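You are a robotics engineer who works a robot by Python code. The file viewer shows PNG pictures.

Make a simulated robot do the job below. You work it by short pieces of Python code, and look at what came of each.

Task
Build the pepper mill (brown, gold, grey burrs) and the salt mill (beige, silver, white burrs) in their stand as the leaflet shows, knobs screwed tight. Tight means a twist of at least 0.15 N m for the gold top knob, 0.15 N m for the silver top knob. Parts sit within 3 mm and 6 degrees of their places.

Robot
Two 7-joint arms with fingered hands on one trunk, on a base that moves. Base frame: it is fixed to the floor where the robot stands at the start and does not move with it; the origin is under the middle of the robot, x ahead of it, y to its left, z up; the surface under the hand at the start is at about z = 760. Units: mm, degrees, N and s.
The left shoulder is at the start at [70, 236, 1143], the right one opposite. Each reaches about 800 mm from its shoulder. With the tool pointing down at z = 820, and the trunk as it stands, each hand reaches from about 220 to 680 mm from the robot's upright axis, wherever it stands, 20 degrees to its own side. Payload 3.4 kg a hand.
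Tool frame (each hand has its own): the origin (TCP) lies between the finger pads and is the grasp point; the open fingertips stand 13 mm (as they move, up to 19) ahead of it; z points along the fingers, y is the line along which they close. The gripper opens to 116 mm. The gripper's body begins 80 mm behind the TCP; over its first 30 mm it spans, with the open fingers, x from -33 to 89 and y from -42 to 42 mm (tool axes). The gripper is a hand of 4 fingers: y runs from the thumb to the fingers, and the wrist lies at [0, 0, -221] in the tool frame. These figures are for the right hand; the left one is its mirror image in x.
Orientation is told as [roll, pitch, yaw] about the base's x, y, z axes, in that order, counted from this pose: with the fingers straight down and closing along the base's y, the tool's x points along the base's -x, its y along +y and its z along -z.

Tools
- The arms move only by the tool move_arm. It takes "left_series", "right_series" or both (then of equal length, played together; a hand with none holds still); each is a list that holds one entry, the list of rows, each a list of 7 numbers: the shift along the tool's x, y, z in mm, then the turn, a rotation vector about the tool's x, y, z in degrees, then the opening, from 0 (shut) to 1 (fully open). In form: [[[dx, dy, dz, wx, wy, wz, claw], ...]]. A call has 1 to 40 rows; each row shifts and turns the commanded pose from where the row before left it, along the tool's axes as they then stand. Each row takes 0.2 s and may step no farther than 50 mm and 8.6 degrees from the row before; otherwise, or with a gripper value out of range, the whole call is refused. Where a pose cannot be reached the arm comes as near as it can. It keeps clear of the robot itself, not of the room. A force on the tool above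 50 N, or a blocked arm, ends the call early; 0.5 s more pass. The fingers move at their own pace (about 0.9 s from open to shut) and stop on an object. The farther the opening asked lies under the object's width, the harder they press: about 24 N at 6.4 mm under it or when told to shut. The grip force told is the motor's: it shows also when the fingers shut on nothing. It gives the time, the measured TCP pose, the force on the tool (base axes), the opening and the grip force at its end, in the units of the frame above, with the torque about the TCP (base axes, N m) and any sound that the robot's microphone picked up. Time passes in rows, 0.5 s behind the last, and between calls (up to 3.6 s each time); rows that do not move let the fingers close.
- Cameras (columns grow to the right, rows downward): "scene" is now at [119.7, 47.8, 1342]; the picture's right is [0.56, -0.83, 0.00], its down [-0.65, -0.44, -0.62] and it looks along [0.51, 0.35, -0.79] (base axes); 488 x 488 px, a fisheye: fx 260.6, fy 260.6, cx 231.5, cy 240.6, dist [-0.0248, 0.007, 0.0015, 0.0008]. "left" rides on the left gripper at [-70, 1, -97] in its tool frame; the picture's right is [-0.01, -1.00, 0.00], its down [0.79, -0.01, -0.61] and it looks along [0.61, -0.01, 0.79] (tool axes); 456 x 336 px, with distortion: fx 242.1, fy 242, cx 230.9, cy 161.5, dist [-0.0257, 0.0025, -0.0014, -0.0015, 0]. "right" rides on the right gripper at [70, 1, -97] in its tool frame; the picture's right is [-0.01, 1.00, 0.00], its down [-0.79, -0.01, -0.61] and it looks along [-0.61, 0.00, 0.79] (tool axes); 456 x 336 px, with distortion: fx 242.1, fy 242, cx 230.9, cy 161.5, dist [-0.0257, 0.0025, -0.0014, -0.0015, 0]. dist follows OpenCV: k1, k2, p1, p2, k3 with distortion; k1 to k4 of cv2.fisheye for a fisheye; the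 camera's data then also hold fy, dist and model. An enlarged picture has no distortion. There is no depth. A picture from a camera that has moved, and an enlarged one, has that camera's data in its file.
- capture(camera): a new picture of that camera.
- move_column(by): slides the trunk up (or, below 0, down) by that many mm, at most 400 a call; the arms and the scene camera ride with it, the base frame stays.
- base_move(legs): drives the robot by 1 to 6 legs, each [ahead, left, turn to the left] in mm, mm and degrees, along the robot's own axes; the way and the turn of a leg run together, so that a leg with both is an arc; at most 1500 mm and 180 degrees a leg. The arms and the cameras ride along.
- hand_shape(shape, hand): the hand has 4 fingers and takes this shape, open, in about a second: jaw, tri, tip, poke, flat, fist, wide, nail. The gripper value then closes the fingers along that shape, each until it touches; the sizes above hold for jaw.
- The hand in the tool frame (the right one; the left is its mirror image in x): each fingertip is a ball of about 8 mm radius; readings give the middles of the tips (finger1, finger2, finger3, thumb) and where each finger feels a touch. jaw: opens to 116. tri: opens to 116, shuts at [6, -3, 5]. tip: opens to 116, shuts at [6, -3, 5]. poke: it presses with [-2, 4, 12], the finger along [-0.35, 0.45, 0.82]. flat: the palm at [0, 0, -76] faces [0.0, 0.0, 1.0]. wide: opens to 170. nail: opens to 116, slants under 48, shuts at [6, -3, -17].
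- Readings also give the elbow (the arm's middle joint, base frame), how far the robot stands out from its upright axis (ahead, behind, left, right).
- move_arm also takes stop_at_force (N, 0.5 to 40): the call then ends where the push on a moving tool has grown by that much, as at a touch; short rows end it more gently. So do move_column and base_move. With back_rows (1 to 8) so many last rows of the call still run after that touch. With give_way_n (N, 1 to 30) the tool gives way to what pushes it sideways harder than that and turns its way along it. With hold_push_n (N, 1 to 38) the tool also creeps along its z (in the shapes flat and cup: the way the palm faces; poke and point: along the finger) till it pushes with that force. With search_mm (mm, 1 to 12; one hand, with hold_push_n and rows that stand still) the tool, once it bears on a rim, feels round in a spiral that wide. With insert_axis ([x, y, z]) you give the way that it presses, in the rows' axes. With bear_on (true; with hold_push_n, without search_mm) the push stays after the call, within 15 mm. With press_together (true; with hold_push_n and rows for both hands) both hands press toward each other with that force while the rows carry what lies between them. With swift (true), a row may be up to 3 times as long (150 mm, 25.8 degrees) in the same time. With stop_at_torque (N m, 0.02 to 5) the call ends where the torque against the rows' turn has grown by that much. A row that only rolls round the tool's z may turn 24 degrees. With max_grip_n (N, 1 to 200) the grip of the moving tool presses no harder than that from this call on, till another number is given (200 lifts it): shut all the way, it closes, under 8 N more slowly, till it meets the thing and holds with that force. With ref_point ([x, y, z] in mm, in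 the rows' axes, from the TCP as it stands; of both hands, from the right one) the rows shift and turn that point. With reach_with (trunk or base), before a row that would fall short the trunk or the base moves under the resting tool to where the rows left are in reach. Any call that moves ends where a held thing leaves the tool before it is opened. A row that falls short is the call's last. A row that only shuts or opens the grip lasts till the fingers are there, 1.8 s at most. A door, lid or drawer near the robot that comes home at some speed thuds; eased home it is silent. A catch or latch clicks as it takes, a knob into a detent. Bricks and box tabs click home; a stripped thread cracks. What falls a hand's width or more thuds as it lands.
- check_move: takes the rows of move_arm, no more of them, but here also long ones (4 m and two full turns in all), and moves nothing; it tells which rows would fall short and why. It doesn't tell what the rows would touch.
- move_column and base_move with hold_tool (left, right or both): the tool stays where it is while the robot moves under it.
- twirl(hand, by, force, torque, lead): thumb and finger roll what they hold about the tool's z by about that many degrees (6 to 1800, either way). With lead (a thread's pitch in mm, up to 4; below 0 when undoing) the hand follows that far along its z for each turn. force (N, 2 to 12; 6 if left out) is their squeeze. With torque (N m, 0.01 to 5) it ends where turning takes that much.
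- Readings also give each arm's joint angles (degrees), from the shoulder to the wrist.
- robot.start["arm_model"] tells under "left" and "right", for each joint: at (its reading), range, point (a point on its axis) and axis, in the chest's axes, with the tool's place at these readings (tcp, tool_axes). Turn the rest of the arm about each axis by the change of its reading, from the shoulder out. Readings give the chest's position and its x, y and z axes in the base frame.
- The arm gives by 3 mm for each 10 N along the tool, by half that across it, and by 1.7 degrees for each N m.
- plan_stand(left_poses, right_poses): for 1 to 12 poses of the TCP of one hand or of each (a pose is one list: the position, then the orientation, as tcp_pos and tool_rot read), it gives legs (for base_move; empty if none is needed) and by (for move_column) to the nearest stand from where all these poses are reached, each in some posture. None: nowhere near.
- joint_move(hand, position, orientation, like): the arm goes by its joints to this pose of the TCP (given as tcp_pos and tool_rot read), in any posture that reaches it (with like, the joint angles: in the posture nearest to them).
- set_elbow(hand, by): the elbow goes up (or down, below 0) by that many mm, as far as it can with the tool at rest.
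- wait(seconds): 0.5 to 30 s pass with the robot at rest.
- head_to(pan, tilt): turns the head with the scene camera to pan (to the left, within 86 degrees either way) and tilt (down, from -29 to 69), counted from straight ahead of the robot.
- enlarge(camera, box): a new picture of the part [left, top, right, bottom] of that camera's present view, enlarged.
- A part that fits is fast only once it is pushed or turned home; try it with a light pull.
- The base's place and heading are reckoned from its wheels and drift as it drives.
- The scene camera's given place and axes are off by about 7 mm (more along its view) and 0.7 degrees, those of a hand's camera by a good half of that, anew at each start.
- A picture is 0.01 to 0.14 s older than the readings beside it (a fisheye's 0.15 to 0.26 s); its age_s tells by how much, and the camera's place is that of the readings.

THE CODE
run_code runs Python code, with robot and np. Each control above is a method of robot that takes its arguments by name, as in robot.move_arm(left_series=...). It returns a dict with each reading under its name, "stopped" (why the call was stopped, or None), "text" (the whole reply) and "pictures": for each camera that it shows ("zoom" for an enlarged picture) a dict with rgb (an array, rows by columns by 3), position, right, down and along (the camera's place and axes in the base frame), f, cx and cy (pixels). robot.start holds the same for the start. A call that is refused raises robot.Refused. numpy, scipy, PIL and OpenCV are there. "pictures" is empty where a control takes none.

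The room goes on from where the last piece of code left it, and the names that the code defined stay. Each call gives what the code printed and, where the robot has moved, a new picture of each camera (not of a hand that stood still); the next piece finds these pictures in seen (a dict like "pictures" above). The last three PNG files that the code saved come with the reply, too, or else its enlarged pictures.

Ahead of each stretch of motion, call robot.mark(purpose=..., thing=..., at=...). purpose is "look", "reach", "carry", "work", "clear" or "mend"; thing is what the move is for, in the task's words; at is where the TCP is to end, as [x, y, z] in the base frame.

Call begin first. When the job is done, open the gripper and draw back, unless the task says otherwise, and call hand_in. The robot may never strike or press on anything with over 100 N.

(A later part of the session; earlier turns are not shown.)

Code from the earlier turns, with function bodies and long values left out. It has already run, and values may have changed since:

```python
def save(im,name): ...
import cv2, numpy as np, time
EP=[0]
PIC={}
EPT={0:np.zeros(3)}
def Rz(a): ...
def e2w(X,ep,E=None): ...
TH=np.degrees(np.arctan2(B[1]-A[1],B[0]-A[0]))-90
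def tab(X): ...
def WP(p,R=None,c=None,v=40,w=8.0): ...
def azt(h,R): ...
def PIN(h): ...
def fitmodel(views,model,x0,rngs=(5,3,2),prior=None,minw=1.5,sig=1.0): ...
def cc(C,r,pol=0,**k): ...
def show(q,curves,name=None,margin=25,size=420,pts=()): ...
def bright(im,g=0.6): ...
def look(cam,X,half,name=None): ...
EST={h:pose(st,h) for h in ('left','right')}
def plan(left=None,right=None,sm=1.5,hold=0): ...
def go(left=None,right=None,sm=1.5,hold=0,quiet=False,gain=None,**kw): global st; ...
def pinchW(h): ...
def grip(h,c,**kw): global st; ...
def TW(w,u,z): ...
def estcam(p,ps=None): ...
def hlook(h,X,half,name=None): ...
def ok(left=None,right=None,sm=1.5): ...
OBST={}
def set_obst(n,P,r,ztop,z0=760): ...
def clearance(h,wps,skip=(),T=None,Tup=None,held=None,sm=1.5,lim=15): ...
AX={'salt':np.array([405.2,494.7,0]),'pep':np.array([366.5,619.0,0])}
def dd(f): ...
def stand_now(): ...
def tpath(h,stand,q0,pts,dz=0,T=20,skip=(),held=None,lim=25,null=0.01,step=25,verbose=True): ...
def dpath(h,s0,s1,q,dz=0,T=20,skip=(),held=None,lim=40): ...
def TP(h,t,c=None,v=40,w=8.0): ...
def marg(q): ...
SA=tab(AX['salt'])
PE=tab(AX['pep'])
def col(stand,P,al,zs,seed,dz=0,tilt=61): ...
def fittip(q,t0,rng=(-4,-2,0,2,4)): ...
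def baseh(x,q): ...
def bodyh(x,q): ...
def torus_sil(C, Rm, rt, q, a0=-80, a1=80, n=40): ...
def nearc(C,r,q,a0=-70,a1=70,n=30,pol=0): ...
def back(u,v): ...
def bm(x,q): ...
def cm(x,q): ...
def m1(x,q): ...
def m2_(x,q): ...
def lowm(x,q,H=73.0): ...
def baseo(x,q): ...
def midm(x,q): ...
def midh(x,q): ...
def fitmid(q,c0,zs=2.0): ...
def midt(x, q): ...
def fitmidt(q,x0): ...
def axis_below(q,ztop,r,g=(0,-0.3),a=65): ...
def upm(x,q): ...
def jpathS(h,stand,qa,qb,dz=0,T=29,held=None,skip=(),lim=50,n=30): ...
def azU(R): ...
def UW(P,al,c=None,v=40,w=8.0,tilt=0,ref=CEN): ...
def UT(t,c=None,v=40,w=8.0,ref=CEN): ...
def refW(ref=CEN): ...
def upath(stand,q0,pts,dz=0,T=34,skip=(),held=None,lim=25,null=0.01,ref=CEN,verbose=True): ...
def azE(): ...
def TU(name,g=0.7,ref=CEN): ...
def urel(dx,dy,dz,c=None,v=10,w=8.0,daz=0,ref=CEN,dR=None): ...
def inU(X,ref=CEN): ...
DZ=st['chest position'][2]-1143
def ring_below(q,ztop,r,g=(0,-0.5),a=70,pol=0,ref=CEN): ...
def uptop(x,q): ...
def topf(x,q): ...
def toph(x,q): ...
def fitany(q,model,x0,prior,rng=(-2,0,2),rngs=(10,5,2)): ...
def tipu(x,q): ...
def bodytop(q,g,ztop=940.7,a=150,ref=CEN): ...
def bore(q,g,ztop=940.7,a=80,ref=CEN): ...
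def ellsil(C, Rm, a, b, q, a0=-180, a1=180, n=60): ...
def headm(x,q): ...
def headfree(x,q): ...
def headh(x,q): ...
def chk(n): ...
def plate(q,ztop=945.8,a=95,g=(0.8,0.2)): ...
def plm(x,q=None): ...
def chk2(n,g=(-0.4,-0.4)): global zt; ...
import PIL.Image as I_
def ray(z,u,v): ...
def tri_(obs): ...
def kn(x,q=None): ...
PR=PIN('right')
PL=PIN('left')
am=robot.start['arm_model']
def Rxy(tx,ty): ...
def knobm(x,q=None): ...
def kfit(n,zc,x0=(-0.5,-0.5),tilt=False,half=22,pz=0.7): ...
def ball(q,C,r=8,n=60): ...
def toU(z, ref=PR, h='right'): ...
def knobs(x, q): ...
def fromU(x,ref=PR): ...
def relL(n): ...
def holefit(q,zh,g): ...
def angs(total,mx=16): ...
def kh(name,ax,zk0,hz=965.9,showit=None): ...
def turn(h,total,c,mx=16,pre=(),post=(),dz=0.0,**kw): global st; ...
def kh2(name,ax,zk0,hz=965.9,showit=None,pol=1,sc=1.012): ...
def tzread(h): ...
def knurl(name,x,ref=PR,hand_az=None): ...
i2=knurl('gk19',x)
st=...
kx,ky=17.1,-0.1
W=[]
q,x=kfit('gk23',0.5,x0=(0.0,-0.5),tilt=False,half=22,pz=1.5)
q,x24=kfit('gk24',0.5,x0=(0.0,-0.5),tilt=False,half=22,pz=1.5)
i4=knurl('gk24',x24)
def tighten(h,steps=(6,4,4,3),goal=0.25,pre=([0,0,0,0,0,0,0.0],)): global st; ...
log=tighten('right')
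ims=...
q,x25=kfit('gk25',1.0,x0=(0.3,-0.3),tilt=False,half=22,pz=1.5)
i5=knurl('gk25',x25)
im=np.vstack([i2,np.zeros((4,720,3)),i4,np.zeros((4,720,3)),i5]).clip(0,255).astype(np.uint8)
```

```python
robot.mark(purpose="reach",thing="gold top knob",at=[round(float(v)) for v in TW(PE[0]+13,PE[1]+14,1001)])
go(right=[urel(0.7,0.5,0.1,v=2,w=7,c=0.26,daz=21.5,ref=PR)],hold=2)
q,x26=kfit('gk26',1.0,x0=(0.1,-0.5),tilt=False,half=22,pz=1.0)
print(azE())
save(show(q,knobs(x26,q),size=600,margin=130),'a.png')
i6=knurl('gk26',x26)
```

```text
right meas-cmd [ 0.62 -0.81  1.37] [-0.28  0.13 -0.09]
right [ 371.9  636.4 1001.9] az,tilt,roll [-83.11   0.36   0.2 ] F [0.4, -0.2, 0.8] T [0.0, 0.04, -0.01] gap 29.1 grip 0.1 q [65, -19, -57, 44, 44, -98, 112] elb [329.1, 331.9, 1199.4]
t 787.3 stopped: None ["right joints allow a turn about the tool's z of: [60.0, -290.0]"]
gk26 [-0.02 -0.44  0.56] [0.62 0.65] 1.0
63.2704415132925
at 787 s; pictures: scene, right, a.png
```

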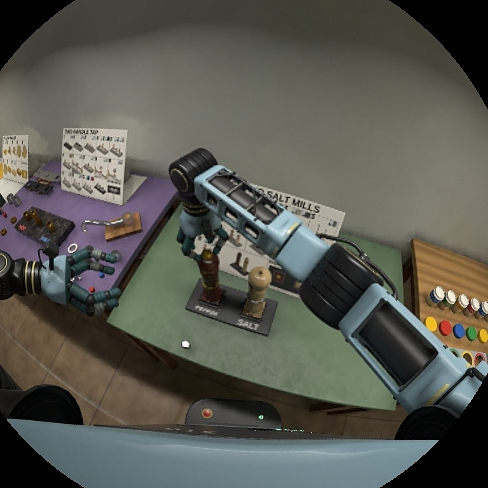

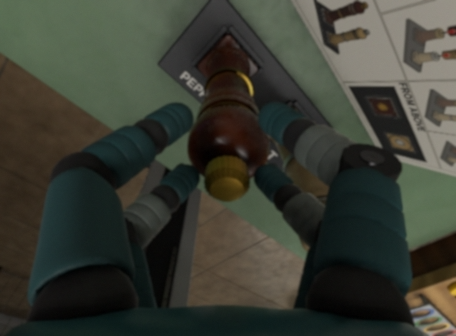

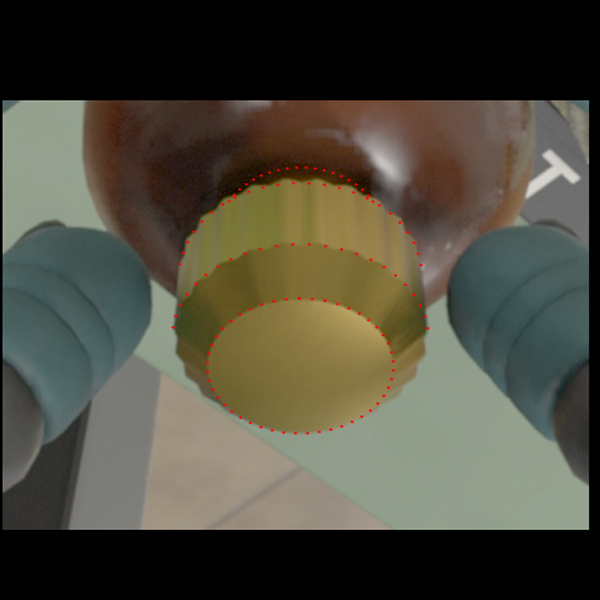

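```python
robot.mark(purpose="work",thing="gold top knob",at=[round(float(v)) for v in st['right_tcp_pos']])
def tighten(h,steps=(10,5,5,5,5,5,5),goal=0.24,pre=([0,0,0,0,0,0,0.0],)):
    global st
    log=[];Tm=0
    try:
        for i,s_ in enumerate(steps):
            turn(h,s_,0.0,mx=7,dz=0.0,pre=pre if i==0 else (),max_grip_n=200)
            T=tzread(h); tc=[t for t in (st.get(h+'_touch') or []) if t]
            log.append((s_,round(float(T),3),st[h+'_wrist_torque'][2],tc,robot.capture(camera=h)['pictures'][h]['rgb']))
            if T>=goal or len(tc)<2 or abs(abs(np.mean([t[0] for t in tc]))-18.6)>1.5 or T<Tm-0.075: break
            Tm=max(Tm,T)
        if T>0.14:
            st=robot.wait(seconds=0.5); print('held',round(tzread(h),3),st[h+'_wrist_torque'],st.get(h+'_mean force'))
    finally:
        grip(h,0.30)
    return log
log=tighten('right')
print([l[:3] for l in log])
def strip(log):
    ims=[np.array(I_.fromarray(np.asarray(l[4]).astype(np.uint8)[140:220,188:268]).resize((200,200),I_.BICUBIC)) for l in log]
    save(bright(np.hstack(ims),0.55),'b.png')
strip(log)
q,x27=kfit('gk27',1.0,x0=(0.3,-0.3),tilt=False,half=22,pz=1.5)
i7=knurl('gk27',x27)
im=np.vstack([i6,np.zeros((4,720,3)),i7]).clip(0,255).astype(np.uint8)
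I_.fromarray(im).resize((1440,im.shape[0]*3),I_.BICUBIC).save('a.png')
print([azU(PIC[n]['est'][1])[0] for n in ('gk26','gk27')])
```

```text
right turned 10.0 axis meas [210.4 646.6 995.7] F [-0.3 -0.8 -1.5] Tz 0.176 gap 7.1 grip 23.2 q [65, -19, -56, 45, 42, -99, 121] t 793.4 None
   touch [None, [-18.8, 12.1, 3.5], [-19.4, -11.5, 3.7], None] []
right turned 5.0 axis meas [211.  648.4 995.2] F [-0.4  0.2 -0.7] Tz 0.198 gap 7.1 grip 24.1 q [65, -18, -57, 46, 44, -98, 126] t 795.1 None
   touch [None, [-18.7, 12.1, 3.7], [-17.8, -12.6, 4.0], None] []
right turned 5.0 axis meas [209.3 647.9 996.5] F [-0.5  0.2 -0.9] Tz 0.209 gap 7.1 grip 23.6 q [65, -18, -56, 46, 43, -99, 131] t 796.7 None
   touch [None, [-19.0, 11.6, 4.1], [-17.7, -11.4, 2.9], None] []
right turned 5.0 axis meas [210.1 646.3 996.1] F [-0.5  0.1 -1.4] Tz 0.237 gap 7.1 grip 23.9 q [64, -18, -56, 47, 42, -99, 136] t 798.4 None
   touch [None, [-19.1, 12.3, 4.4], [-18.8, -11.9, 4.2], None] []
right turned 5.0 axis meas [211.5 647.9 994.8] F [-0.7 -0.4 -1.2] Tz 0.251 gap 7.1 grip 24.1 q [63, -17, -55, 48, 41, -100, 141] t 799.9 None
   touch [None, [-19.1, 12.1, 4.2], [-17.5, -11.8, 4.0], None] []
held 0.278 [0.02, 0.0, 0.29] [-0.17, 0.35, -0.95]
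right [ 380.   631.1 1000.2] az,tilt,roll [-30.14   0.45   0.4 ] F [1.2, 0.4, -0.1] T [0.02, -0.02, 0.03] gap 35.4 grip 0.1 q [64, -17, -55, 47, 41, -100, 141] elb [330.8, 326.6, 1196.2]
t 802.4 stopped: None ["right joints allow a turn about the tool's z of: [30.0, -320.0]"]
[[19.1, 25.0, 4.5], [-18.8, 26.5, 4.1], [-18.8, -26.6, 3.4], [18.5, -24.9, 4.7]]
[(10, 0.176, 0.18), (5, 0.198, 0.19), (5, 0.209, 0.2), (5, 0.237, 0.23), (5, 0.251, 0.25)]
gk27 [-0.26  0.39  0.55] [0.66 0.71] 1.0
[np.float64(63.2704415132925), np.float64(33.5464677491981)]
at 802 s; pictures: scene, right, b.png, a.png
```

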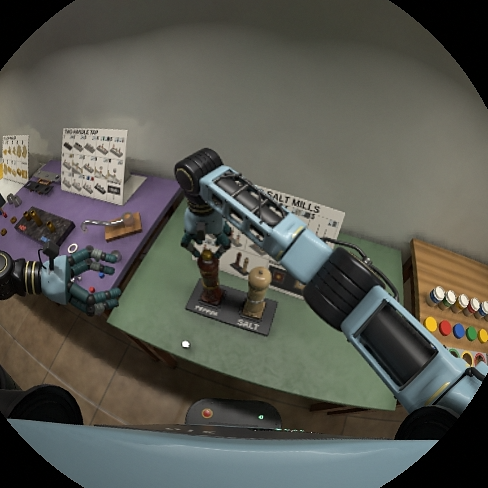

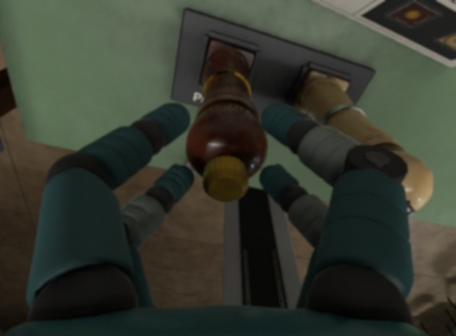

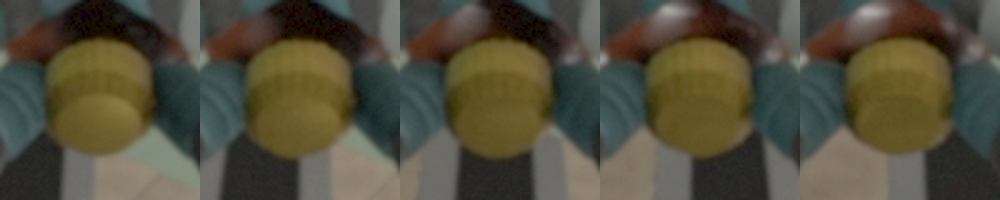

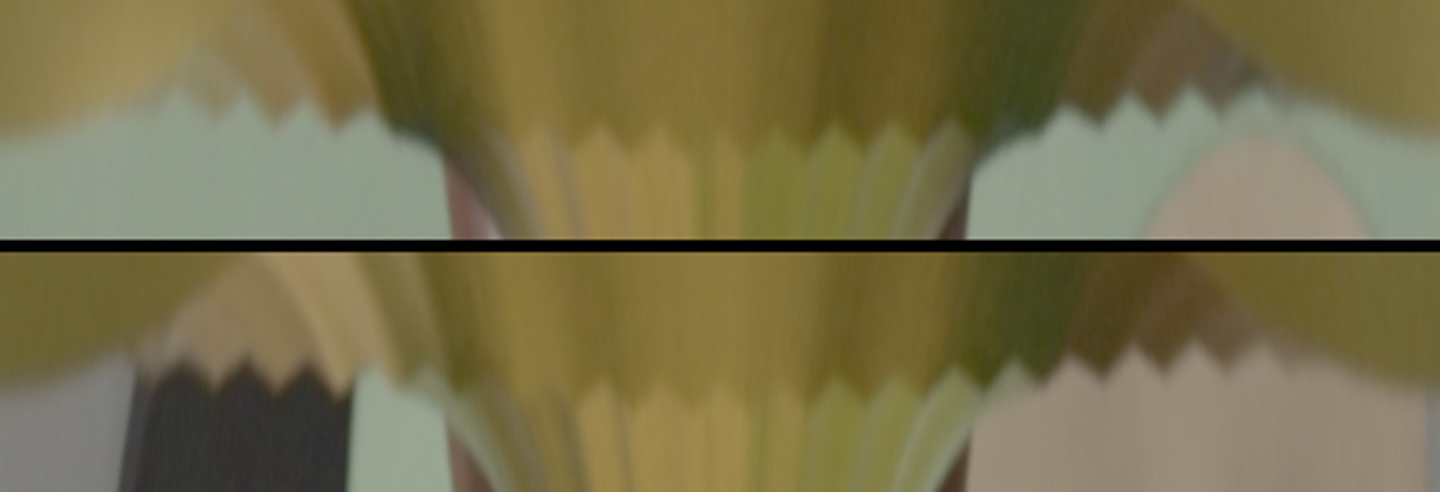

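```python
set_obst('pepknob',AX['pep'],13,1007,984)
qL=np.array(st['left_joint angles']); print(qL,tab(pinchW('left')),azt('left',EST['left'][1]))
sw,su=40.6,664.2
p0=tab(pinchW('left'))
for al in (-50,-90,-10):
    print('alpha',al)
    pts=[(p0[0],p0[1],p0[2],-50,61),(45,720,980,(al-50)/2,35),(45,675,860,al,5),(sw,su,800,al,0),(sw,su,772.5,al,0),(sw+5,su,820,al,0),(90,600,980,al,0),(160,540,1045,al,0),(SA[0],SA[1],1026,al,0),(SA[0],SA[1],998,al,0)]
    tpath('left',stand_now(),qL,pts,dz=DZ,T=30,skip=('sknob','saltshaft','saltcap','salthead'),lim=50)
print(am['left']['range'])
```

```text
[ 66.8 115.3 -90.5 133.7 152.7 -40.8  -1.3] [  26.18  764.69 1080.24] (np.float64(-32.45893497068633), np.float64(60.89545735567758), np.float64(-0.14414022394491174))
alpha -50
   [26, 765, 1080, -50, 61] [68, 114, -91, 133, 152, -41, -1] err 0 elb [-376, 907, 1324]
   [45, 720, 980, -50, 35] [46, 90, -73, 136, 85, -39, 66] err 0 elb [-279, 946, 1281]
   [45, 675, 860, -50, 5] [45, 51, -82, 119, 52, -75, 94] err 0 elb [-149, 900, 1159]
   [41, 664, 800, -50, 0] [42, 42, -86, 107, 47, -74, 95] err 0 elb [-130, 871, 1128]
   [41, 664, 772, -50, 0] [40, 40, -87, 102, 45, -71, 93] err 0 elb [-130, 862, 1118]
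   [46, 664, 820, -50, 0] [43, 43, -84, 109, 48, -77, 95] err 0 elb [-129, 874, 1134]
   [90, 600, 980, -50, 0] [59, 31, -75, 116, 66, -99, 104] err 0 elb [-53, 845, 1172]
   [160, 540, 1045, -50, 0] [72, 13, -74, 95, 73, -102, 103] err 0 elb [11, 778, 1216]
   [211, 519, 1026, -50, 0] [75, 4, -78, 77, 73, -97, 95] err 0 elb [27, 736, 1225]
   [211, 519, 998, -50, 0] [73, 4, -80, 76, 71, -93, 95] err 0 elb [25, 735, 1216]
   clear {'saltup': (49, 9.0), 'pepup': (40, 5.6), 'salttop': (45, 9.0), 'salthub': (40, 9.0), 'peptop': (42, 5.6), 'pephead': (33, 5.8), 'pepcap': (42, 5.8), 'pepknob': (46, 5.9), 'stand': (39, 4.0), 'table': (4, 4.0)}
alpha -90
   [26, 765, 1080, -50, 61] [68, 114, -91, 133, 152, -41, -1] err 0 elb [-376, 907, 1324]
   [45, 720, 980, -70, 35] [56, 85, -79, 128, 103, -49, 36] err 0 elb [-258, 948, 1269]
   [45, 675, 860, -90, 5] [54, 52, -91, 119, 58, -71, 56] err 0 elb [-134, 905, 1178]
   [41, 664, 800, -90, 0] [49, 43, -95, 109, 49, -71, 60] err 0 elb [-117, 877, 1145]
   [41, 664, 772, -90, 0] [46, 41, -96, 104, 47, -67, 59] err 0 elb [-117, 868, 1134]
   [46, 664, 820, -90, 0] [50, 44, -93, 112, 50, -73, 60] err 0 elb [-117, 881, 1151]
   [90, 600, 980, -90, 0] [65, 33, -82, 118, 69, -94, 68] err 0 elb [-47, 853, 1194]
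   [160, 540, 1045, -90, 0] [76, 15, -80, 98, 78, -98, 66] err 0 elb [12, 785, 1233]
   [211, 519, 1026, -90, 0] [78, 6, -82, 80, 77, -94, 58] err 0 elb [28, 743, 1238]
   [211, 519, 998, -90, 0] [76, 6, -85, 79, 76, -91, 58] err 0 elb [26, 742, 1228]
   clear {'saltup': (49, 9.0), 'salttop': (45, 9.0), 'salthub': (40, 9.0), 'pephead': (46, 5.8), 'stand': (48, 4.0), 'table': (4, 4.0)}
alpha -10
   [26, 765, 1080, -50, 61] [68, 114, -91, 133, 152, -41, -1] err 0 elb [-376, 907, 1324]
   [45, 720, 980, -30, 35] [31, 92, -62, 142, 55, -37, 108] err 21 elb [-284, 945, 1286]
   [45, 675, 860, -10, 5] [32, 49, -68, 119, 44, -82, 129] err 4 elb [-170, 888, 1130]
   [41, 664, 800, -10, 0] [30, 41, -71, 106, 42, -79, 127] err 0 elb [-157, 861, 1104]
   [41, 664, 772, -10, 0] [29, 39, -72, 100, 41, -76, 125] err 0 elb [-157, 852, 1096]
   [46, 664, 820, -10, 0] [31, 42, -69, 108, 44, -82, 127] err 0 elb [-155, 864, 1108]
   [90, 600, 980, -10, 0] [48, 29, -63, 115, 58, -107, 137] err 0 elb [-71, 832, 1134]
   [160, 540, 1045, -10, 0] [64, 12, -65, 94, 64, -109, 138] err 0 elb [2, 768, 1182]
   [211, 519, 1026, -10, 0] [68, 3, -69, 76, 64, -102, 131] err 0 elb [20, 731, 1200]
   [211, 519, 998, -10, 0] [66, 4, -71, 75, 63, -99, 130] err 0 elb [17, 731, 1191]
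   clear {'pepshaft': (42, 5.5), 'peplow': (40, 4.0), 'pepmid': (38, 4.5), 'saltup': (49, 9.0), 'pepup': (23, 5.2), 'salttop': (45, 9.0), 'salthub': (40, 9.0), 'peptop': (25, 5.2), 'pephub': (37, 5.4), 'pephead': (17, 5.4), 'pepcap': (25, 5.5), 'pepknob': (30, 5.5), 'table': (5, 4.0)}
[[-66.0, 170.0], [-23.0, 147.0], [-147.0, 147.0], [2.0, 144.0], [-164.0, 164.0], [-115.0, 115.0], [-172.0, 172.0]]
at 802 s; pictures: none, as the robot has not moved
```

```python
SG={'right':1,'left':-1}
def azh(h,R): v=SG[h]*R[:,0]; return np.degrees(np.arctan2(v[1],v[0]))
def TUh(name,g=0.5):
    p=PIC[name];h=p['cam'];R=p['est'][1];R2=Rz(-azh(h,R))@R
    q=estcam(dict(p,ep=0),(-R2@PIN(h),R2)); q['rgb']=bright(q['rgb'],g); return q
def pinW(h): p,R=EST[h]; return e2w(p+R@PIN(h),EP[0])
def relh(h,dx,dy,dz,c=None,v=10,w=8.0,daz=0):
    p,R=EST[h];R2=Rz(daz)@R
    return WP(p+R@PIN(h)+Rz(azh(h,R))@np.array([dx,dy,dz],float)-R2@PIN(h),R2,c,v,w)
def kfith(h,n,zc,x0=(0,0),tilt=False,half=22,pz=0.7):
    hlook(h,pinW(h)+np.array([0,0,zc]),half,n); q=TUh(n)
    res=[]
    for dx in (-2,0,2):
        for dy in (-2,0,2):
            g=[x0[0]+dx,x0[1]+dy,zc]+([0,0] if tilt else [])
            x_,e=fitmodel([q],knobm,g,(14,8,4),prior=np.array([5,5,pz]+([6,6] if tilt else [])))
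            res.append((e[0]-e[1],x_,e))
    res.sort(key=lambda r:r[0]); x_,e=res[0][1:]
    print(n,np.round(x_,2),np.round(e,2),round(zc,2))
    return q,x_
# check the generic frame against the old one
qa=TUh('gk27');qb=TU('gk27',0.5,PR);print(qa['position'],qb['position'],pinW('right'),refW(PR),pinW('left'),pinchW('left'))
sR=tab(refW(PR)); aR=azE()-TH+EPT[EP[0]][2]; print(sR,aR)
ptsR=[(sR[0],sR[1],sR[2],aR),(sR[0],sR[1],1045,aR),(215,520,1075,40),(225,330,1060,70),(225,230,1020,80)]
upath(stand_now(),np.array(st['right_joint angles']),ptsR,dz=DZ,ref=PR,T=30,lim=50)
WR=[UT((sR[0],sR[1],1040,aR),v=16,c=0.4,ref=PR),UT((215,520,1075,40),v=36,ref=PR),UT((225,330,1060,70),v=36,ref=PR),UT((225,230,1020,80),v=25,ref=PR)]
WL=[TP('left',(45,725,985,-50,37),v=26),TP('left',(45,678,865,-50,7),v=28),TP('left',(sw,su+1,815,-50,0),v=18,c=0.4),TP('left',(sw,su,797,-50,0),v=9)]
ok(left=WL,right=WR)
```

```text
[ 90.71  -1.75 103.22] [ 90.71  -1.75 103.22] [366.83 617.73 995.7 ] [366.83 617.73 995.7 ] [ 156.5   675.54 1080.24] [ 156.5   675.54 1080.24]
[210.15 647.48 995.7 ] 15.788728346448428
   [210, 647, 996, 16, 0] [64, -18, -55, 44, 42, -99, 140] err 0 marg 5 elb [87, 384, 1198]
   [210, 647, 1045, 16, 0] [69, -18, -54, 47, 46, -104, 142] err 0 marg 5 elb [96, 383, 1218]
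   [215, 520, 1075, 40, 0] [66, 10, -58, 85, 62, -113, 127] err 0 marg 2 elb [143, 260, 1195]
   [225, 330, 1060, 70, 0] [64, 51, -61, 113, 78, -104, 92] err 0 marg 2 elb [112, 76, 1220]
   [225, 230, 1020, 80, 0] [58, 72, -63, 119, 80, -92, 70] err 0 marg 13 elb [50, 1, 1243]
   clear {'pepshaft': (17, 0.0), 'pepup': (47, 0.0), 'peptop': (42, 0.0), 'pephub': (38, 0.0), 'pephead': (10, 0.0), 'pepcap': (7, 0.0), 'pepknob': (8, 0.0)}
18 rows: every row is in reach
at 802 s; pictures: scene
```

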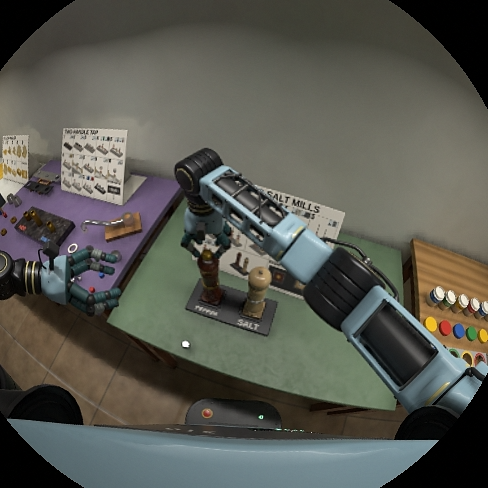

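```python
WR=[UT((sR[0],sR[1],1022,aR),v=10,c=0.45,ref=PR),UT((sR[0],sR[1]-6,1044,aR+3),v=16,ref=PR),UT((215,520,1058,42),v=38,ref=PR),UT((225,330,1045,70),v=40,ref=PR),UT((225,230,1020,80),v=28,ref=PR)]
S=plan(WL,WR,1.5,2)
for i,(l,r) in enumerate(zip(S['left'],S['right'])):
    print(i,np.round(tab(e2w(l[0]+l[1]@PL,EP[0]))),round(l[2],2),np.round(tab(e2w(r[0]+r[1]@PR,EP[0])),1),round(r[2],2))
clearance('right',WR,lim=30); clearance('left',WL,lim=40); ok(left=WL,right=WR)
```

```text
0 [  26.  765. 1080.] 0.5 [210.1 647.5 995.7] 0.3
1 [  27.  762. 1074.] 0.5 [210.1 647.5 999. ] 0.32
2 [  31.  755. 1056.] 0.5 [ 210.1  647.5 1008. ] 0.37
3 [  35.  746. 1035.] 0.5 [ 210.1  647.3 1018.2] 0.42
4 [  39.  738. 1014.] 0.5 [ 210.1  644.9 1031.2] 0.45
5 [ 43. 729. 994.] 0.5 [ 210.5  630.7 1043.5] 0.45
6 [ 45. 720. 972.] 0.5 [ 211.7  595.  1049.3] 0.45
7 [ 45. 712. 950.] 0.5 [ 213.3  555.4 1053.9] 0.45
8 [ 45. 703. 927.] 0.5 [ 215.2  515.6 1056.7] 0.45
9 [ 45. 694. 905.] 0.5 [ 217.1  474.9 1054.9] 0.45
10 [ 45. 685. 882.] 0.5 [ 219.2  434.  1052.1] 0.45
11 [ 45. 678. 862.] 0.49 [ 221.4  393.4 1049.4] 0.45
12 [ 43. 673. 846.] 0.46 [ 223.6  353.  1046.5] 0.45
13 [ 42. 669. 831.] 0.43 [ 224.9  318.7 1041.9] 0.45
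14 [ 41. 666. 817.] 0.41 [ 225.   291.  1035.3] 0.45
15 [ 41. 665. 807.] 0.4 [ 225.   263.9 1028.5] 0.45
16 [ 41. 664. 800.] 0.4 [ 225.   239.1 1022.3] 0.45
17 [ 41. 664. 797.] 0.4 [ 225.  230. 1020.] 0.45
18 [ 41. 664. 797.] 0.4 [ 225.  230. 1020.] 0.45
19 [ 41. 664. 797.] 0.4 [ 225.  230. 1020.] 0.45
right clearance {'pepknob': (3.2, 0.0), 'pepcap': (4.3, 0.0), 'pephead': (9.6, 0.0), 'pepshaft': (12.3, 0.0)} of 17
left clearance {'sknob': (14.6, 16.0), 'table': (29.0, 16.0)} of 16
17 rows: every row is in reach
at 802 s; pictures: scene
```

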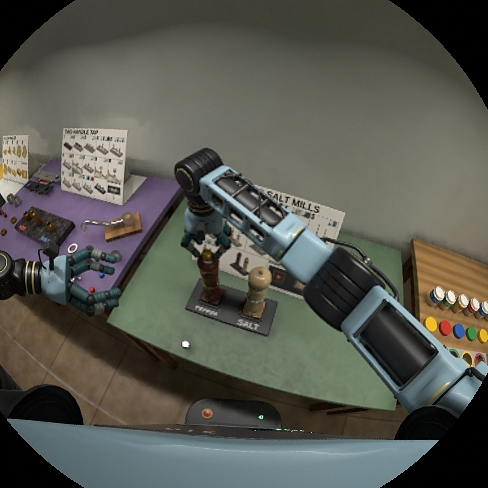

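```python
robot.mark(purpose="reach",thing="silver top knob",at=[round(float(v)) for v in TW(sw+12,su-15,777)])
go(left=WL,right=WR,hold=2)
print(tab(pinW('left')))
q,x=kfith('left','sk1',772.5-pinW('left')[2],half=24,pz=1.0)
save(show(q,knobm(x),size=700,margin=100),'a.png')
```

```text
left meas-cmd [-1.61 -2.63  1.1 ] [ 0.03 -0.14  0.14]
right meas-cmd [-2.12 -0.12 -0.1 ] [ 0.37  0.25 -0.36]
left [211.2 571.5 803.1] az,tilt,roll [12.9   0.14  0.1 ] F [0.1, -0.5, -0.4] T [0.01, 0.0, -0.06] gap 46.3 grip 0.1 q [40, 43, -84, 108, 45, -75, 94] elb [-34.8, 725.2, 1122.2]
right [ 500.1  245.7 1024.9] az,tilt,roll [123.97   0.45  -0.2 ] F [-0.7, -0.2, 0.8] T [-0.01, -0.01, -0.01] gap 51.8 grip 0.2 q [61, 73, -66, 120, 81, -90, 71] elb [404.4, -47.9, 1247.4]
t 807.1 stopped: None ["left joints allow a turn about the tool's z of: [290.0, -130.0]", "right joints allow a turn about the tool's z of: [100.0, -240.0]"]
[ 39.42 663.18 797.53]
sk1 [ -0.47   0.99 -24.78] [0.28 0.76] -25.03
at 807 s; pictures: scene, right, left, a.png
```

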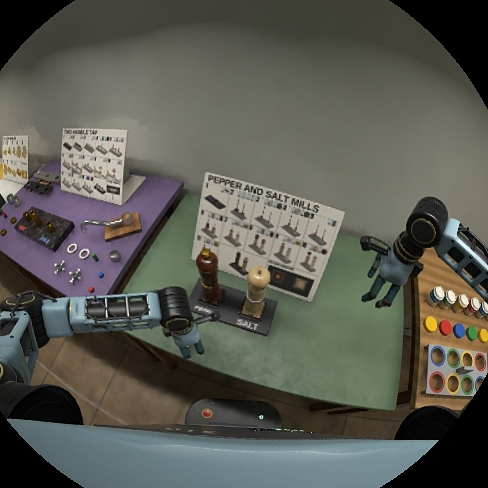

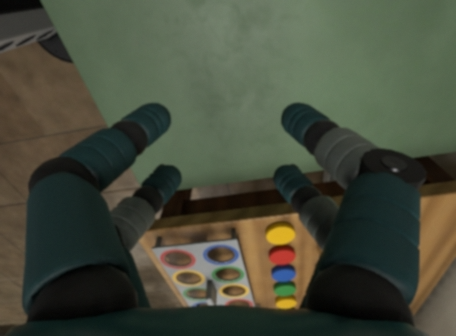

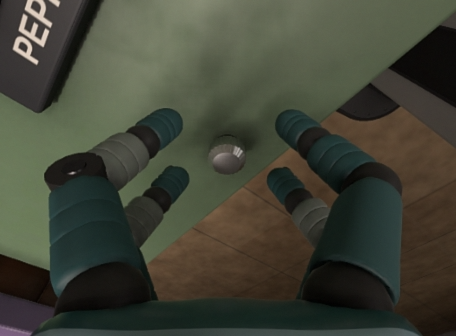

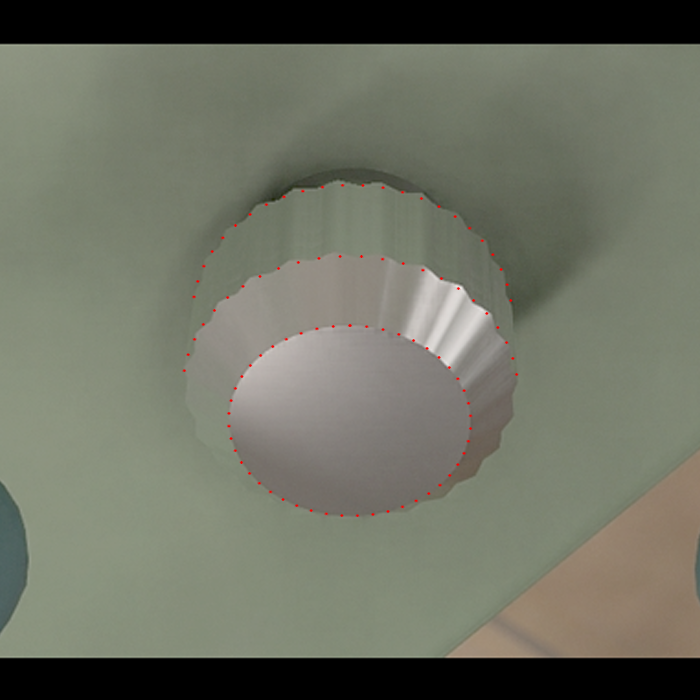

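```python
def tipfit(h,n):
    hlook(h,pinW(h),38,n); q=TUh(n,0.6); g=st[h+'_finger_gap']/2+8; out=[];cs=[]
    for s in (1,-1):
        def m(x,q):
            C=np.array([x[0],x[1],0.]);v=C-q['position'];v/=np.linalg.norm(v)
            a_=np.array([0,-s,0.]);a_-=v*(a_@v);a_/=np.linalg.norm(a_);b_=np.cross(v,a_)
            if b_[0]<0:b_=-b_
            A=np.radians(np.linspace(-35,80,30));D=np.outer(np.cos(A),a_)+np.outer(np.sin(A),b_)
            return [(C+7.6*D,C+7.8*D,0)]
        best=None
        for dx in (-1,0,1):
            x_,e=fitmodel([q],m,[0.5+dx,s*g],(10,6,3),prior=np.array([5,5.]))
            if best is None or e[0]<best[1][0]: best=(x_,e)
        out.append(best[0]);cs+=m(best[0],q)
    print(h,np.round(out,2),'centre',np.round(np.mean(out,0),2),'g',g)
    return np.mean(out,0),show(q,cs,size=800,margin=60)
cR,ia=tipfit('right','tipR'); cL,ib=tipfit('left','tipL')
save(ia,'a.png');save(ib,'b.png')
```

```text
right [[  0.99  32.85]
 [  0.69 -34.19]] centre [ 0.84 -0.67] g 33.9
left [[  0.66  30.49]
 [  0.53 -30.64]] centre [ 0.59 -0.08] g 31.15
at 807 s; pictures: a.png, b.png
```

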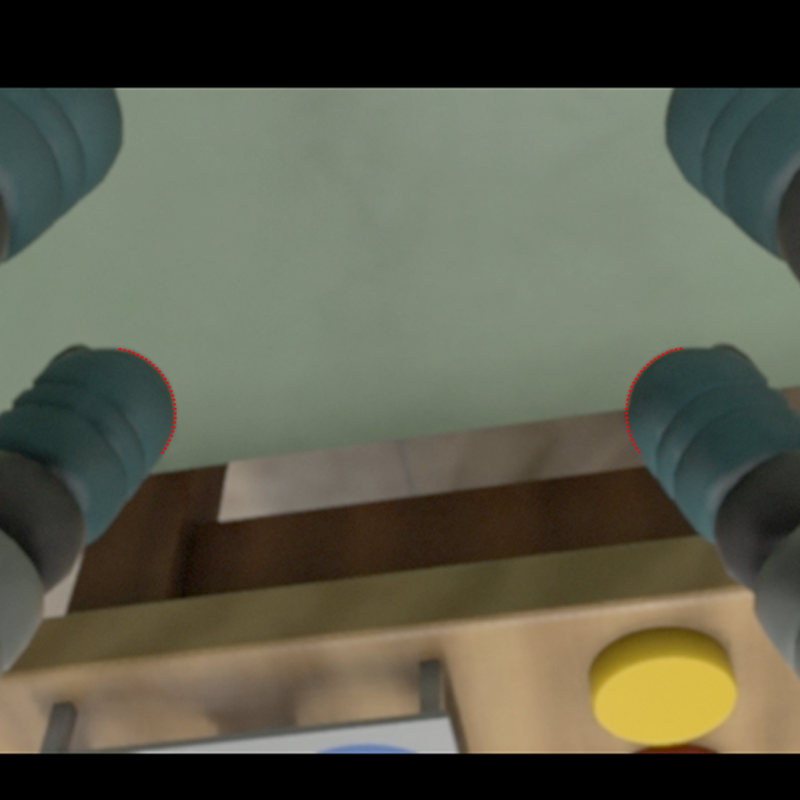

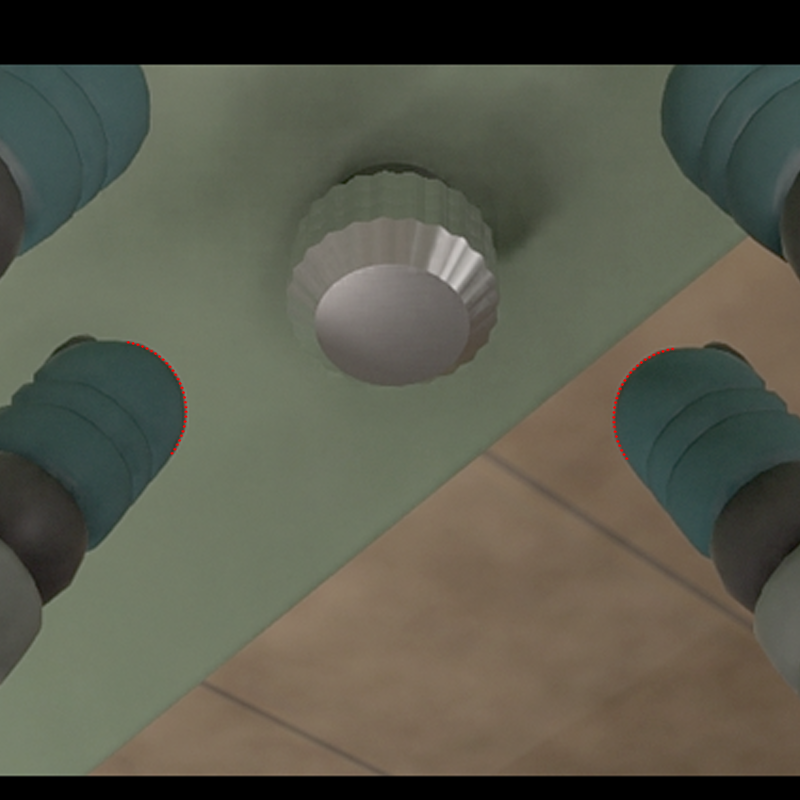

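```python
KC={'right':np.array([0.05,-0.5,0.7]),'left':np.array([-0.2,0.05,0.7])}
d_=x-KC['left']
go(left=[relh('left',d_[0],d_[1],-8,v=8),relh('left',d_[0],d_[1],d_[2]+0.3,v=6,c=0.3)],hold=2)
print(tab(pinW('left')))
q,x=kfith('left','sk2',0.4,half=24,pz=1.0)
save(show(q,knobm(x),size=700,margin=130),'a.png')
```

```text
left meas-cmd [-1.28  1.15 -0.17] [ 0.02 -0.07 -0.03]
left [211.  574.9 777.2] az,tilt,roll [12.8   0.14  0.1 ] F [-0.2, 0.7, 0.0] T [0.01, -0.03, -0.01] gap 35.6 grip 0.1 q [39, 41, -86, 103, 44, -71, 94] elb [-35.3, 721.4, 1117.4]
t 808.9 stopped: None ["left joints allow a turn about the tool's z of: [290.0, -140.0]"]
[ 39.75 664.36 772.31]
sk2 [ 1.2  -0.39  0.93] [0.42 0.77] 0.4
at 809 s; pictures: scene, left, a.png
```

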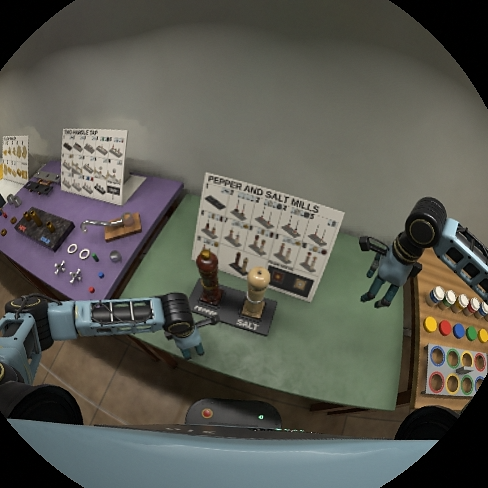

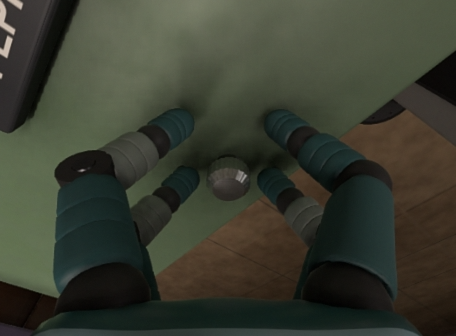

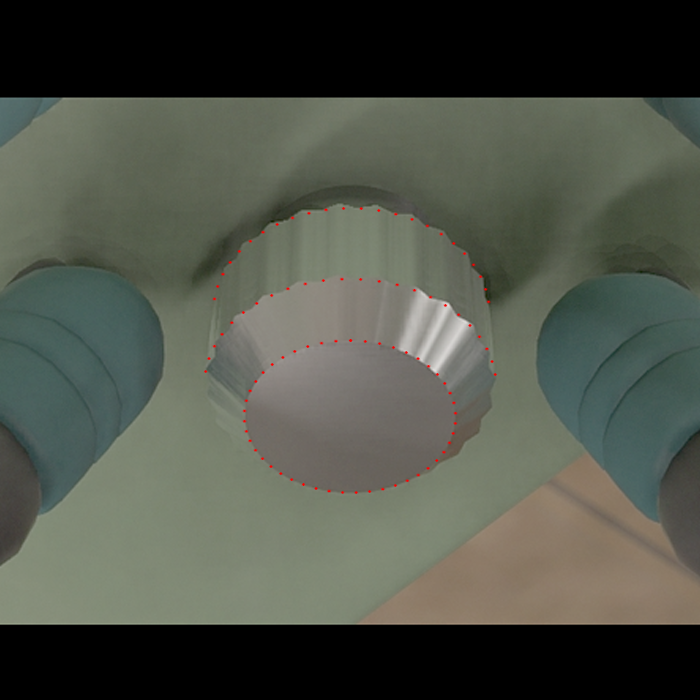

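```python
go(left=[relh('left',1.1,-0.3,0,v=1,c=0.26)],hold=2)
q,x=kfith('left','sk3',0.7,half=24,pz=1.0)
if abs(x[0]-KC['left'][0]-0.87*0)<0.7:
    grip('left',0.1,max_grip_n=8)
    print(st['left_fingertips'],st.get('left_touch'))
    q,x=kfith('left','sk4',0.7,tilt=True,half=24,pz=1.0)
save(show(q,knobm(x),size=700,margin=130),'a.png')
```

```text
left meas-cmd [-0.63 -0.8  -0.13] [ 0.01 -0.05  0.08]
left [212.1 572.4 777.2] az,tilt,roll [12.9   0.14  0.1 ] F [-0.7, 0.2, 0.2] T [-0.02, 0.01, 0.0] gap 28.7 grip 0.1 q [39, 41, -86, 103, 44, -71, 94] elb [-32.2, 722.4, 1115.5]
t 810.0 stopped: None ["left joints allow a turn about the tool's z of: [290.0, -130.0]"]
sk3 [0.   0.57 0.86] [0.38 0.77] 0.7
left [212.  572.5 777.2] az,tilt,roll [12.8   0.14  0.1 ] F [-0.5, 0.1, -1.0] T [-0.01, 0.04, 0.01] gap 15.9 grip 8.3 q [39, 41, -86, 103, 44, -71, 94] elb [-32.2, 722.4, 1115.5]
t 811.2 stopped: None ['left_touch: [-, [18.6, 11.6, 5.5], [18.8, -12.0, 4.6], -]', "left joints allow a turn about the tool's z of: [290.0, -130.0]"]
[[-19.3, 7.1, -0.4], [18.6, 17.6, 4.8], [19.6, -17.0, 4.9], [-19.2, -8.9, 2.2]]
[[-19.3, 7.1, -0.4], [18.6, 17.6, 4.8], [19.6, -17.0, 4.9], [-19.2, -8.9, 2.2]] [None, [18.6, 11.6, 5.5], [18.8, -12.0, 4.6], None]
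sk4 [-0.    0.04  1.11 -0.24 -0.11] [0.31 0.74] 0.7
at 811 s; pictures: scene, left, a.png
```

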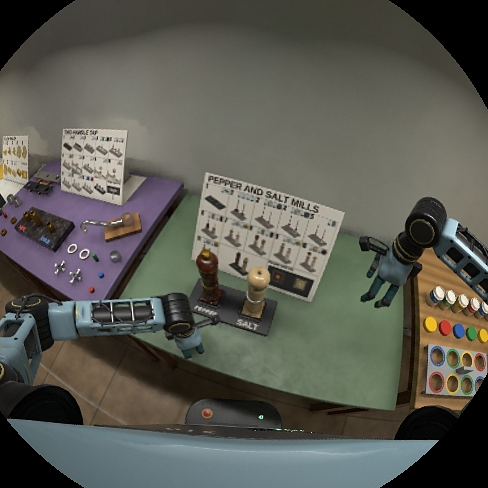

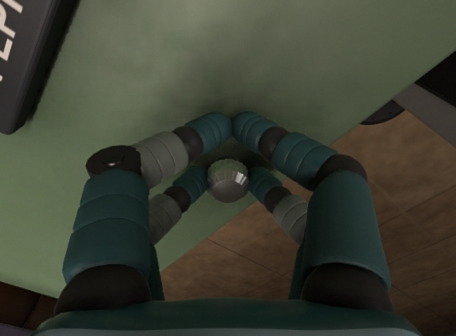

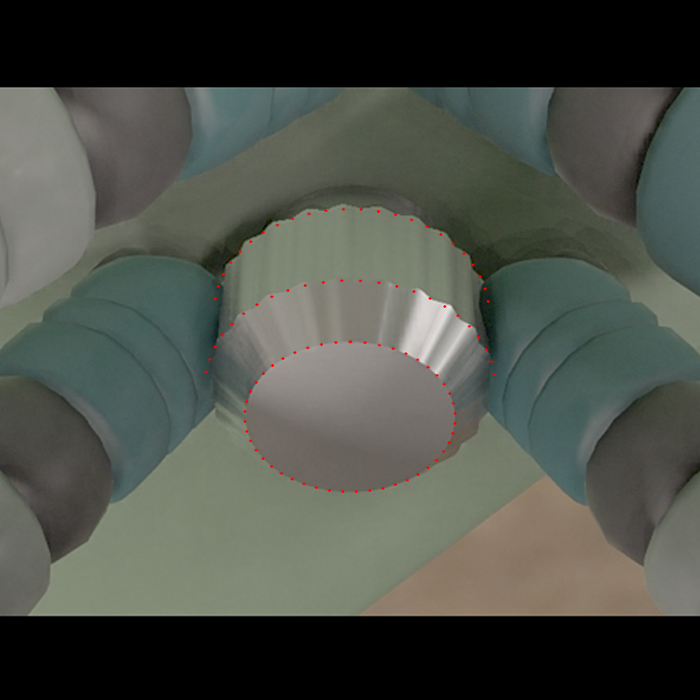

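```python
OBST.pop('sknob',None)
p1=tab(pinW('left'))
pts=[(p1[0],p1[1],p1[2],-50,0),(p1[0]+3,p1[1]-3,810,-50,0),(70,590,940,-48,0),(140,530,1030,-28,0),(SA[0]-14,SA[1],1040,2,0),(SA[0],SA[1],1026,10,0),(SA[0],SA[1],1000,10,0)]+[(SA[0],SA[1],998,a_,0) for a_ in (-50,-110,-170,-230,-306)]
tpath('left',stand_now(),np.array(st['left_joint angles']),pts,dz=DZ,T=30,lim=50)
WL=[TP('left',pts[1],v=13),TP('left',pts[2],v=34),TP('left',pts[3],v=34),TP('left',pts[4],v=24),TP('left',pts[5],v=9)]
clearance('left',WL,lim=50,held=[(-7,13)]); ok(left=WL)
```

```text
[40, 663, 772, -50, 0] [37, 40, -84, 102, 44, -72, 92] err 0 elb [-136, 860, 1113]
   [43, 660, 810, -50, 0] [40, 42, -82, 108, 46, -77, 94] err 0 elb [-133, 868, 1124]
   [70, 590, 940, -48, 0] [51, 31, -76, 116, 58, -97, 106] err 0 elb [-70, 838, 1142]
   [140, 530, 1030, -28, 0] [65, 13, -71, 99, 67, -106, 125] err 0 elb [1, 773, 1185]
   [197, 519, 1040, 2, 0] [71, 6, -71, 81, 68, -103, 146] err 0 elb [20, 746, 1211]
   [211, 519, 1026, 10, 0] [70, 5, -72, 77, 67, -100, 151] err 0 elb [21, 740, 1209]
   [211, 519, 1000, 10, 0] [69, 5, -74, 76, 66, -97, 151] err 0 elb [18, 740, 1200]
   [211, 519, 998, -50, 0] [75, 5, -83, 76, 74, -92, 95] err 0 elb [26, 737, 1224]
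   [211, 519, 998, -110, 0] [79, 7, -89, 81, 80, -88, 40] err 0 elb [27, 748, 1241]
   [211, 519, 998, -170, 0] [82, 11, -93, 87, 83, -85, -18] err 0 elb [23, 768, 1254]
   [211, 519, 998, -230, 0] [84, 13, -95, 87, 85, -83, -81] err 0 elb [21, 778, 1262]
   [211, 519, 998, -306, 0] [85, 10, -96, 79, 87, -82, -161] err 0 elb [26, 764, 1266]
   clear {'saltshaft': (18, 9.6), 'peplow': (43, -0.7), 'pepmid': (42, -0.7), 'saltup': (49, 8.6), 'pepup': (40, -0.7), 'salttop': (45, 8.6), 'salthub': (40, 10.3), 'salthead': (12, 8.6), 'saltcap': (10, 10.3), 'pephead': (49, 2.2), 'pepknob': (49, 9.8), 'stand': (39, 0.0), 'table': (4, 0.0)}
left clearance {'table': (-7.7, 0.0), 'saltshaft': (13.0, 19.0), 'saltcap': (21.0, 19.0), 'salthead': (28.0, 19.0), 'stand': (45.2, 0.0)} of 19
19 rows: every row is in reach
at 811 s; pictures: scene
```

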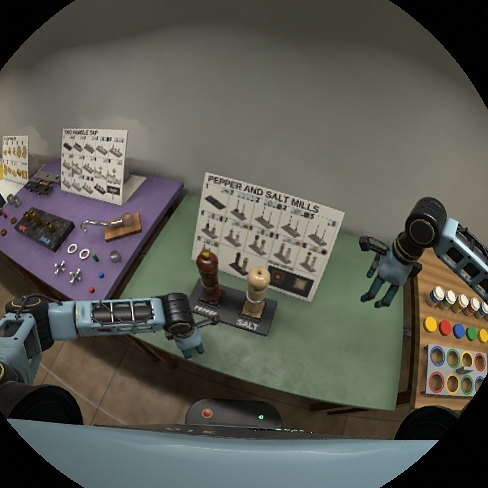

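```python
robot.mark(purpose="carry",thing="silver top knob",at=[round(float(v)) for v in TW(SA[0]+19,SA[1]+3,1006)])
go(left=WL,hold=2)
print(tab(pinW('left')))
hlook('left',pinW('left')+np.array([0,0,-10]),26,'sk5'); q=TUh('sk5')
x,e=fitany(q,knobm,[0,0,1.1,0,0],[5,5,1.0,6,6],rng=(-1,0,1),rngs=(14,8,4)); print('knob',np.round(x,2),e)
zt_=994.1-pinW('left')[2]
xt,et=fitany(q,lambda x,q:[cc(x[:3],2.05,0,n=32)],[0,0,zt_],[5,5,0.3],rng=(-2,-1,0,1,2),rngs=(10,5,3)); print('tip',np.round(xt,2),et)
save(show(q,knobs(x,q)+[cc(xt,2.05,n=24)],size=900,margin=70),'a.png')
```

```text
left meas-cmd [-0.63 -0.5  -1.  ] [0.08 0.27 0.04]
left [ 419.2  505.8 1030. ] az,tilt,roll [162.8    0.28   0.2 ] F [0.1, 0.0, -0.9] T [-0.03, -0.01, 0.0] gap 15.3 grip 7.8 q [71, 6, -73, 78, 68, -100, 153] elb [154.7, 653.4, 1212.5]
t 815.9 stopped: None ['left_touch: [-, [18.4, 11.6, 5.7], [18.8, -11.5, 4.8], -]', "left joints allow a turn about the tool's z of: [320.0, -20.0]"]
[ 210.18  518.46 1025.53]
knob [ 0.25  0.14  1.22  0.12 -0.63] (0.3954842558866277, 0.6956521739130435)
tip [ -0.34  -1.1  -31.46] (0.369054820102801, 0.90625)
at 816 s; pictures: scene, left, a.png
```

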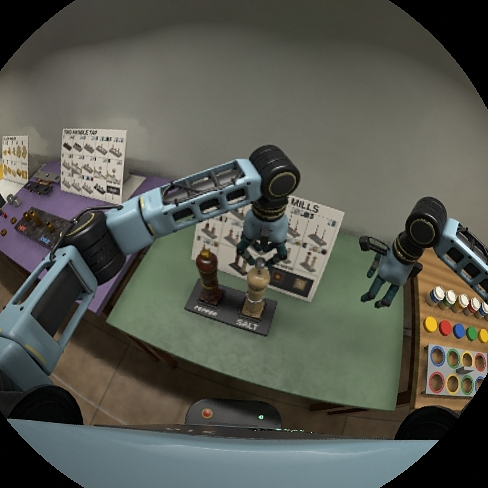

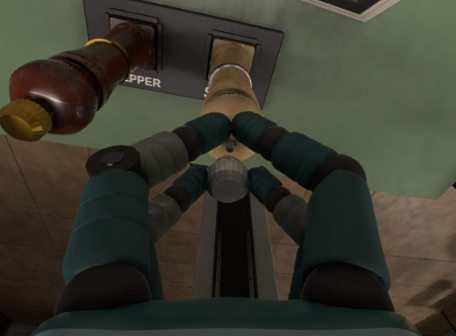

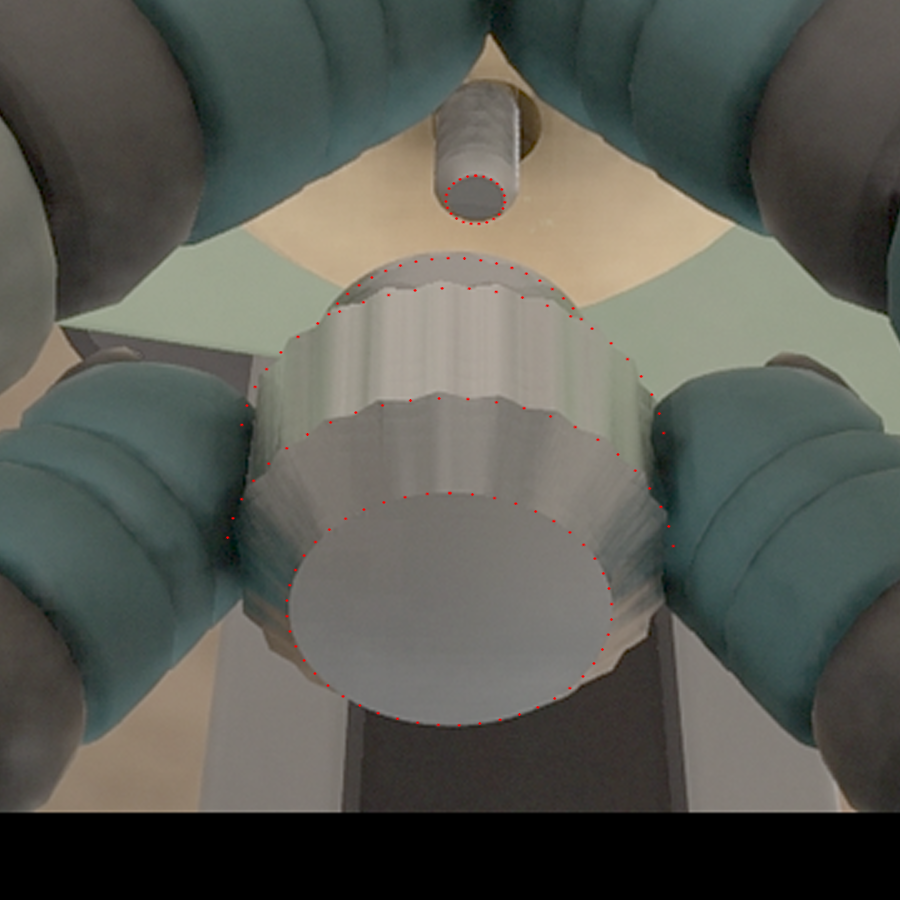

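```python
def toUh(z,h):
    p,R=EST[h]; o=pinW(h); az=azh(h,R)+EPT[EP[0]][2]; M=Rz(-az)
    q=dict(z); q['position']=M@(np.array(z['position'])-o)
    for k in ('right','down','along'): q[k]=M@np.array(z[k])
    q['rgb']=bright(z['rgb'],0.6); return q
zs=look('scene',TW(SA[0],SA[1],1008),20,'sk5s'); qs=toUh(zs,'left'); print(np.round(qs['position']))
xk,ek=fitany(qs,lambda x,q:knobs([x[0],x[1],1.2],q),[0,0],[9,9],rng=(-3,-1.5,0,1.5,3),rngs=(8,4,2)); print('knob S',np.round(xk,2),ek)
xs,es=fitany(qs,lambda x,q:[cc([x[0],x[1],zt_],2.05,0,n=24)],[xk[0]-0.6,xk[1]-1.2],[9,9],rng=(-1,0,1),rngs=(3,2,1.5)); print('tip S',np.round(xs,2),es)
save(show(qs,knobs([xk[0],xk[1],1.2],qs)+[cc([xs[0],xs[1],zt_],2.05,n=16)],size=800,margin=25),'b.png')
mh=lambda x,q:[cc([x[0],x[1],zh_],3.85,0,a0=-110,a1=10,n=24)]
zh_=zt_-10.3
xh,eh=fitany(q,mh,[-0.3,-1.9],[9,9],rng=(-0.7,0,0.7),rngs=(6,4,2)); print('hole',np.round(xh,2),eh)
save(show(q,[cc([xh[0],xh[1],zh_],3.85,n=30),cc(xt,2.05,n=24),cc([xt[0],xt[1],zh_],2.9,n=24)],size=600,margin=40),'a.png')
```

```text
[-315.   10.  466.]
knob S [0.5  1.06] (0.535946791375444, 0.8103448275862069)
tip S [ 0.91 -0.09] (0.3977893623945564, 1.0)
hole [-0.82 -1.97] (0.1253595838518019, 1.0)
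at 816 s; pictures: b.png, a.png
```

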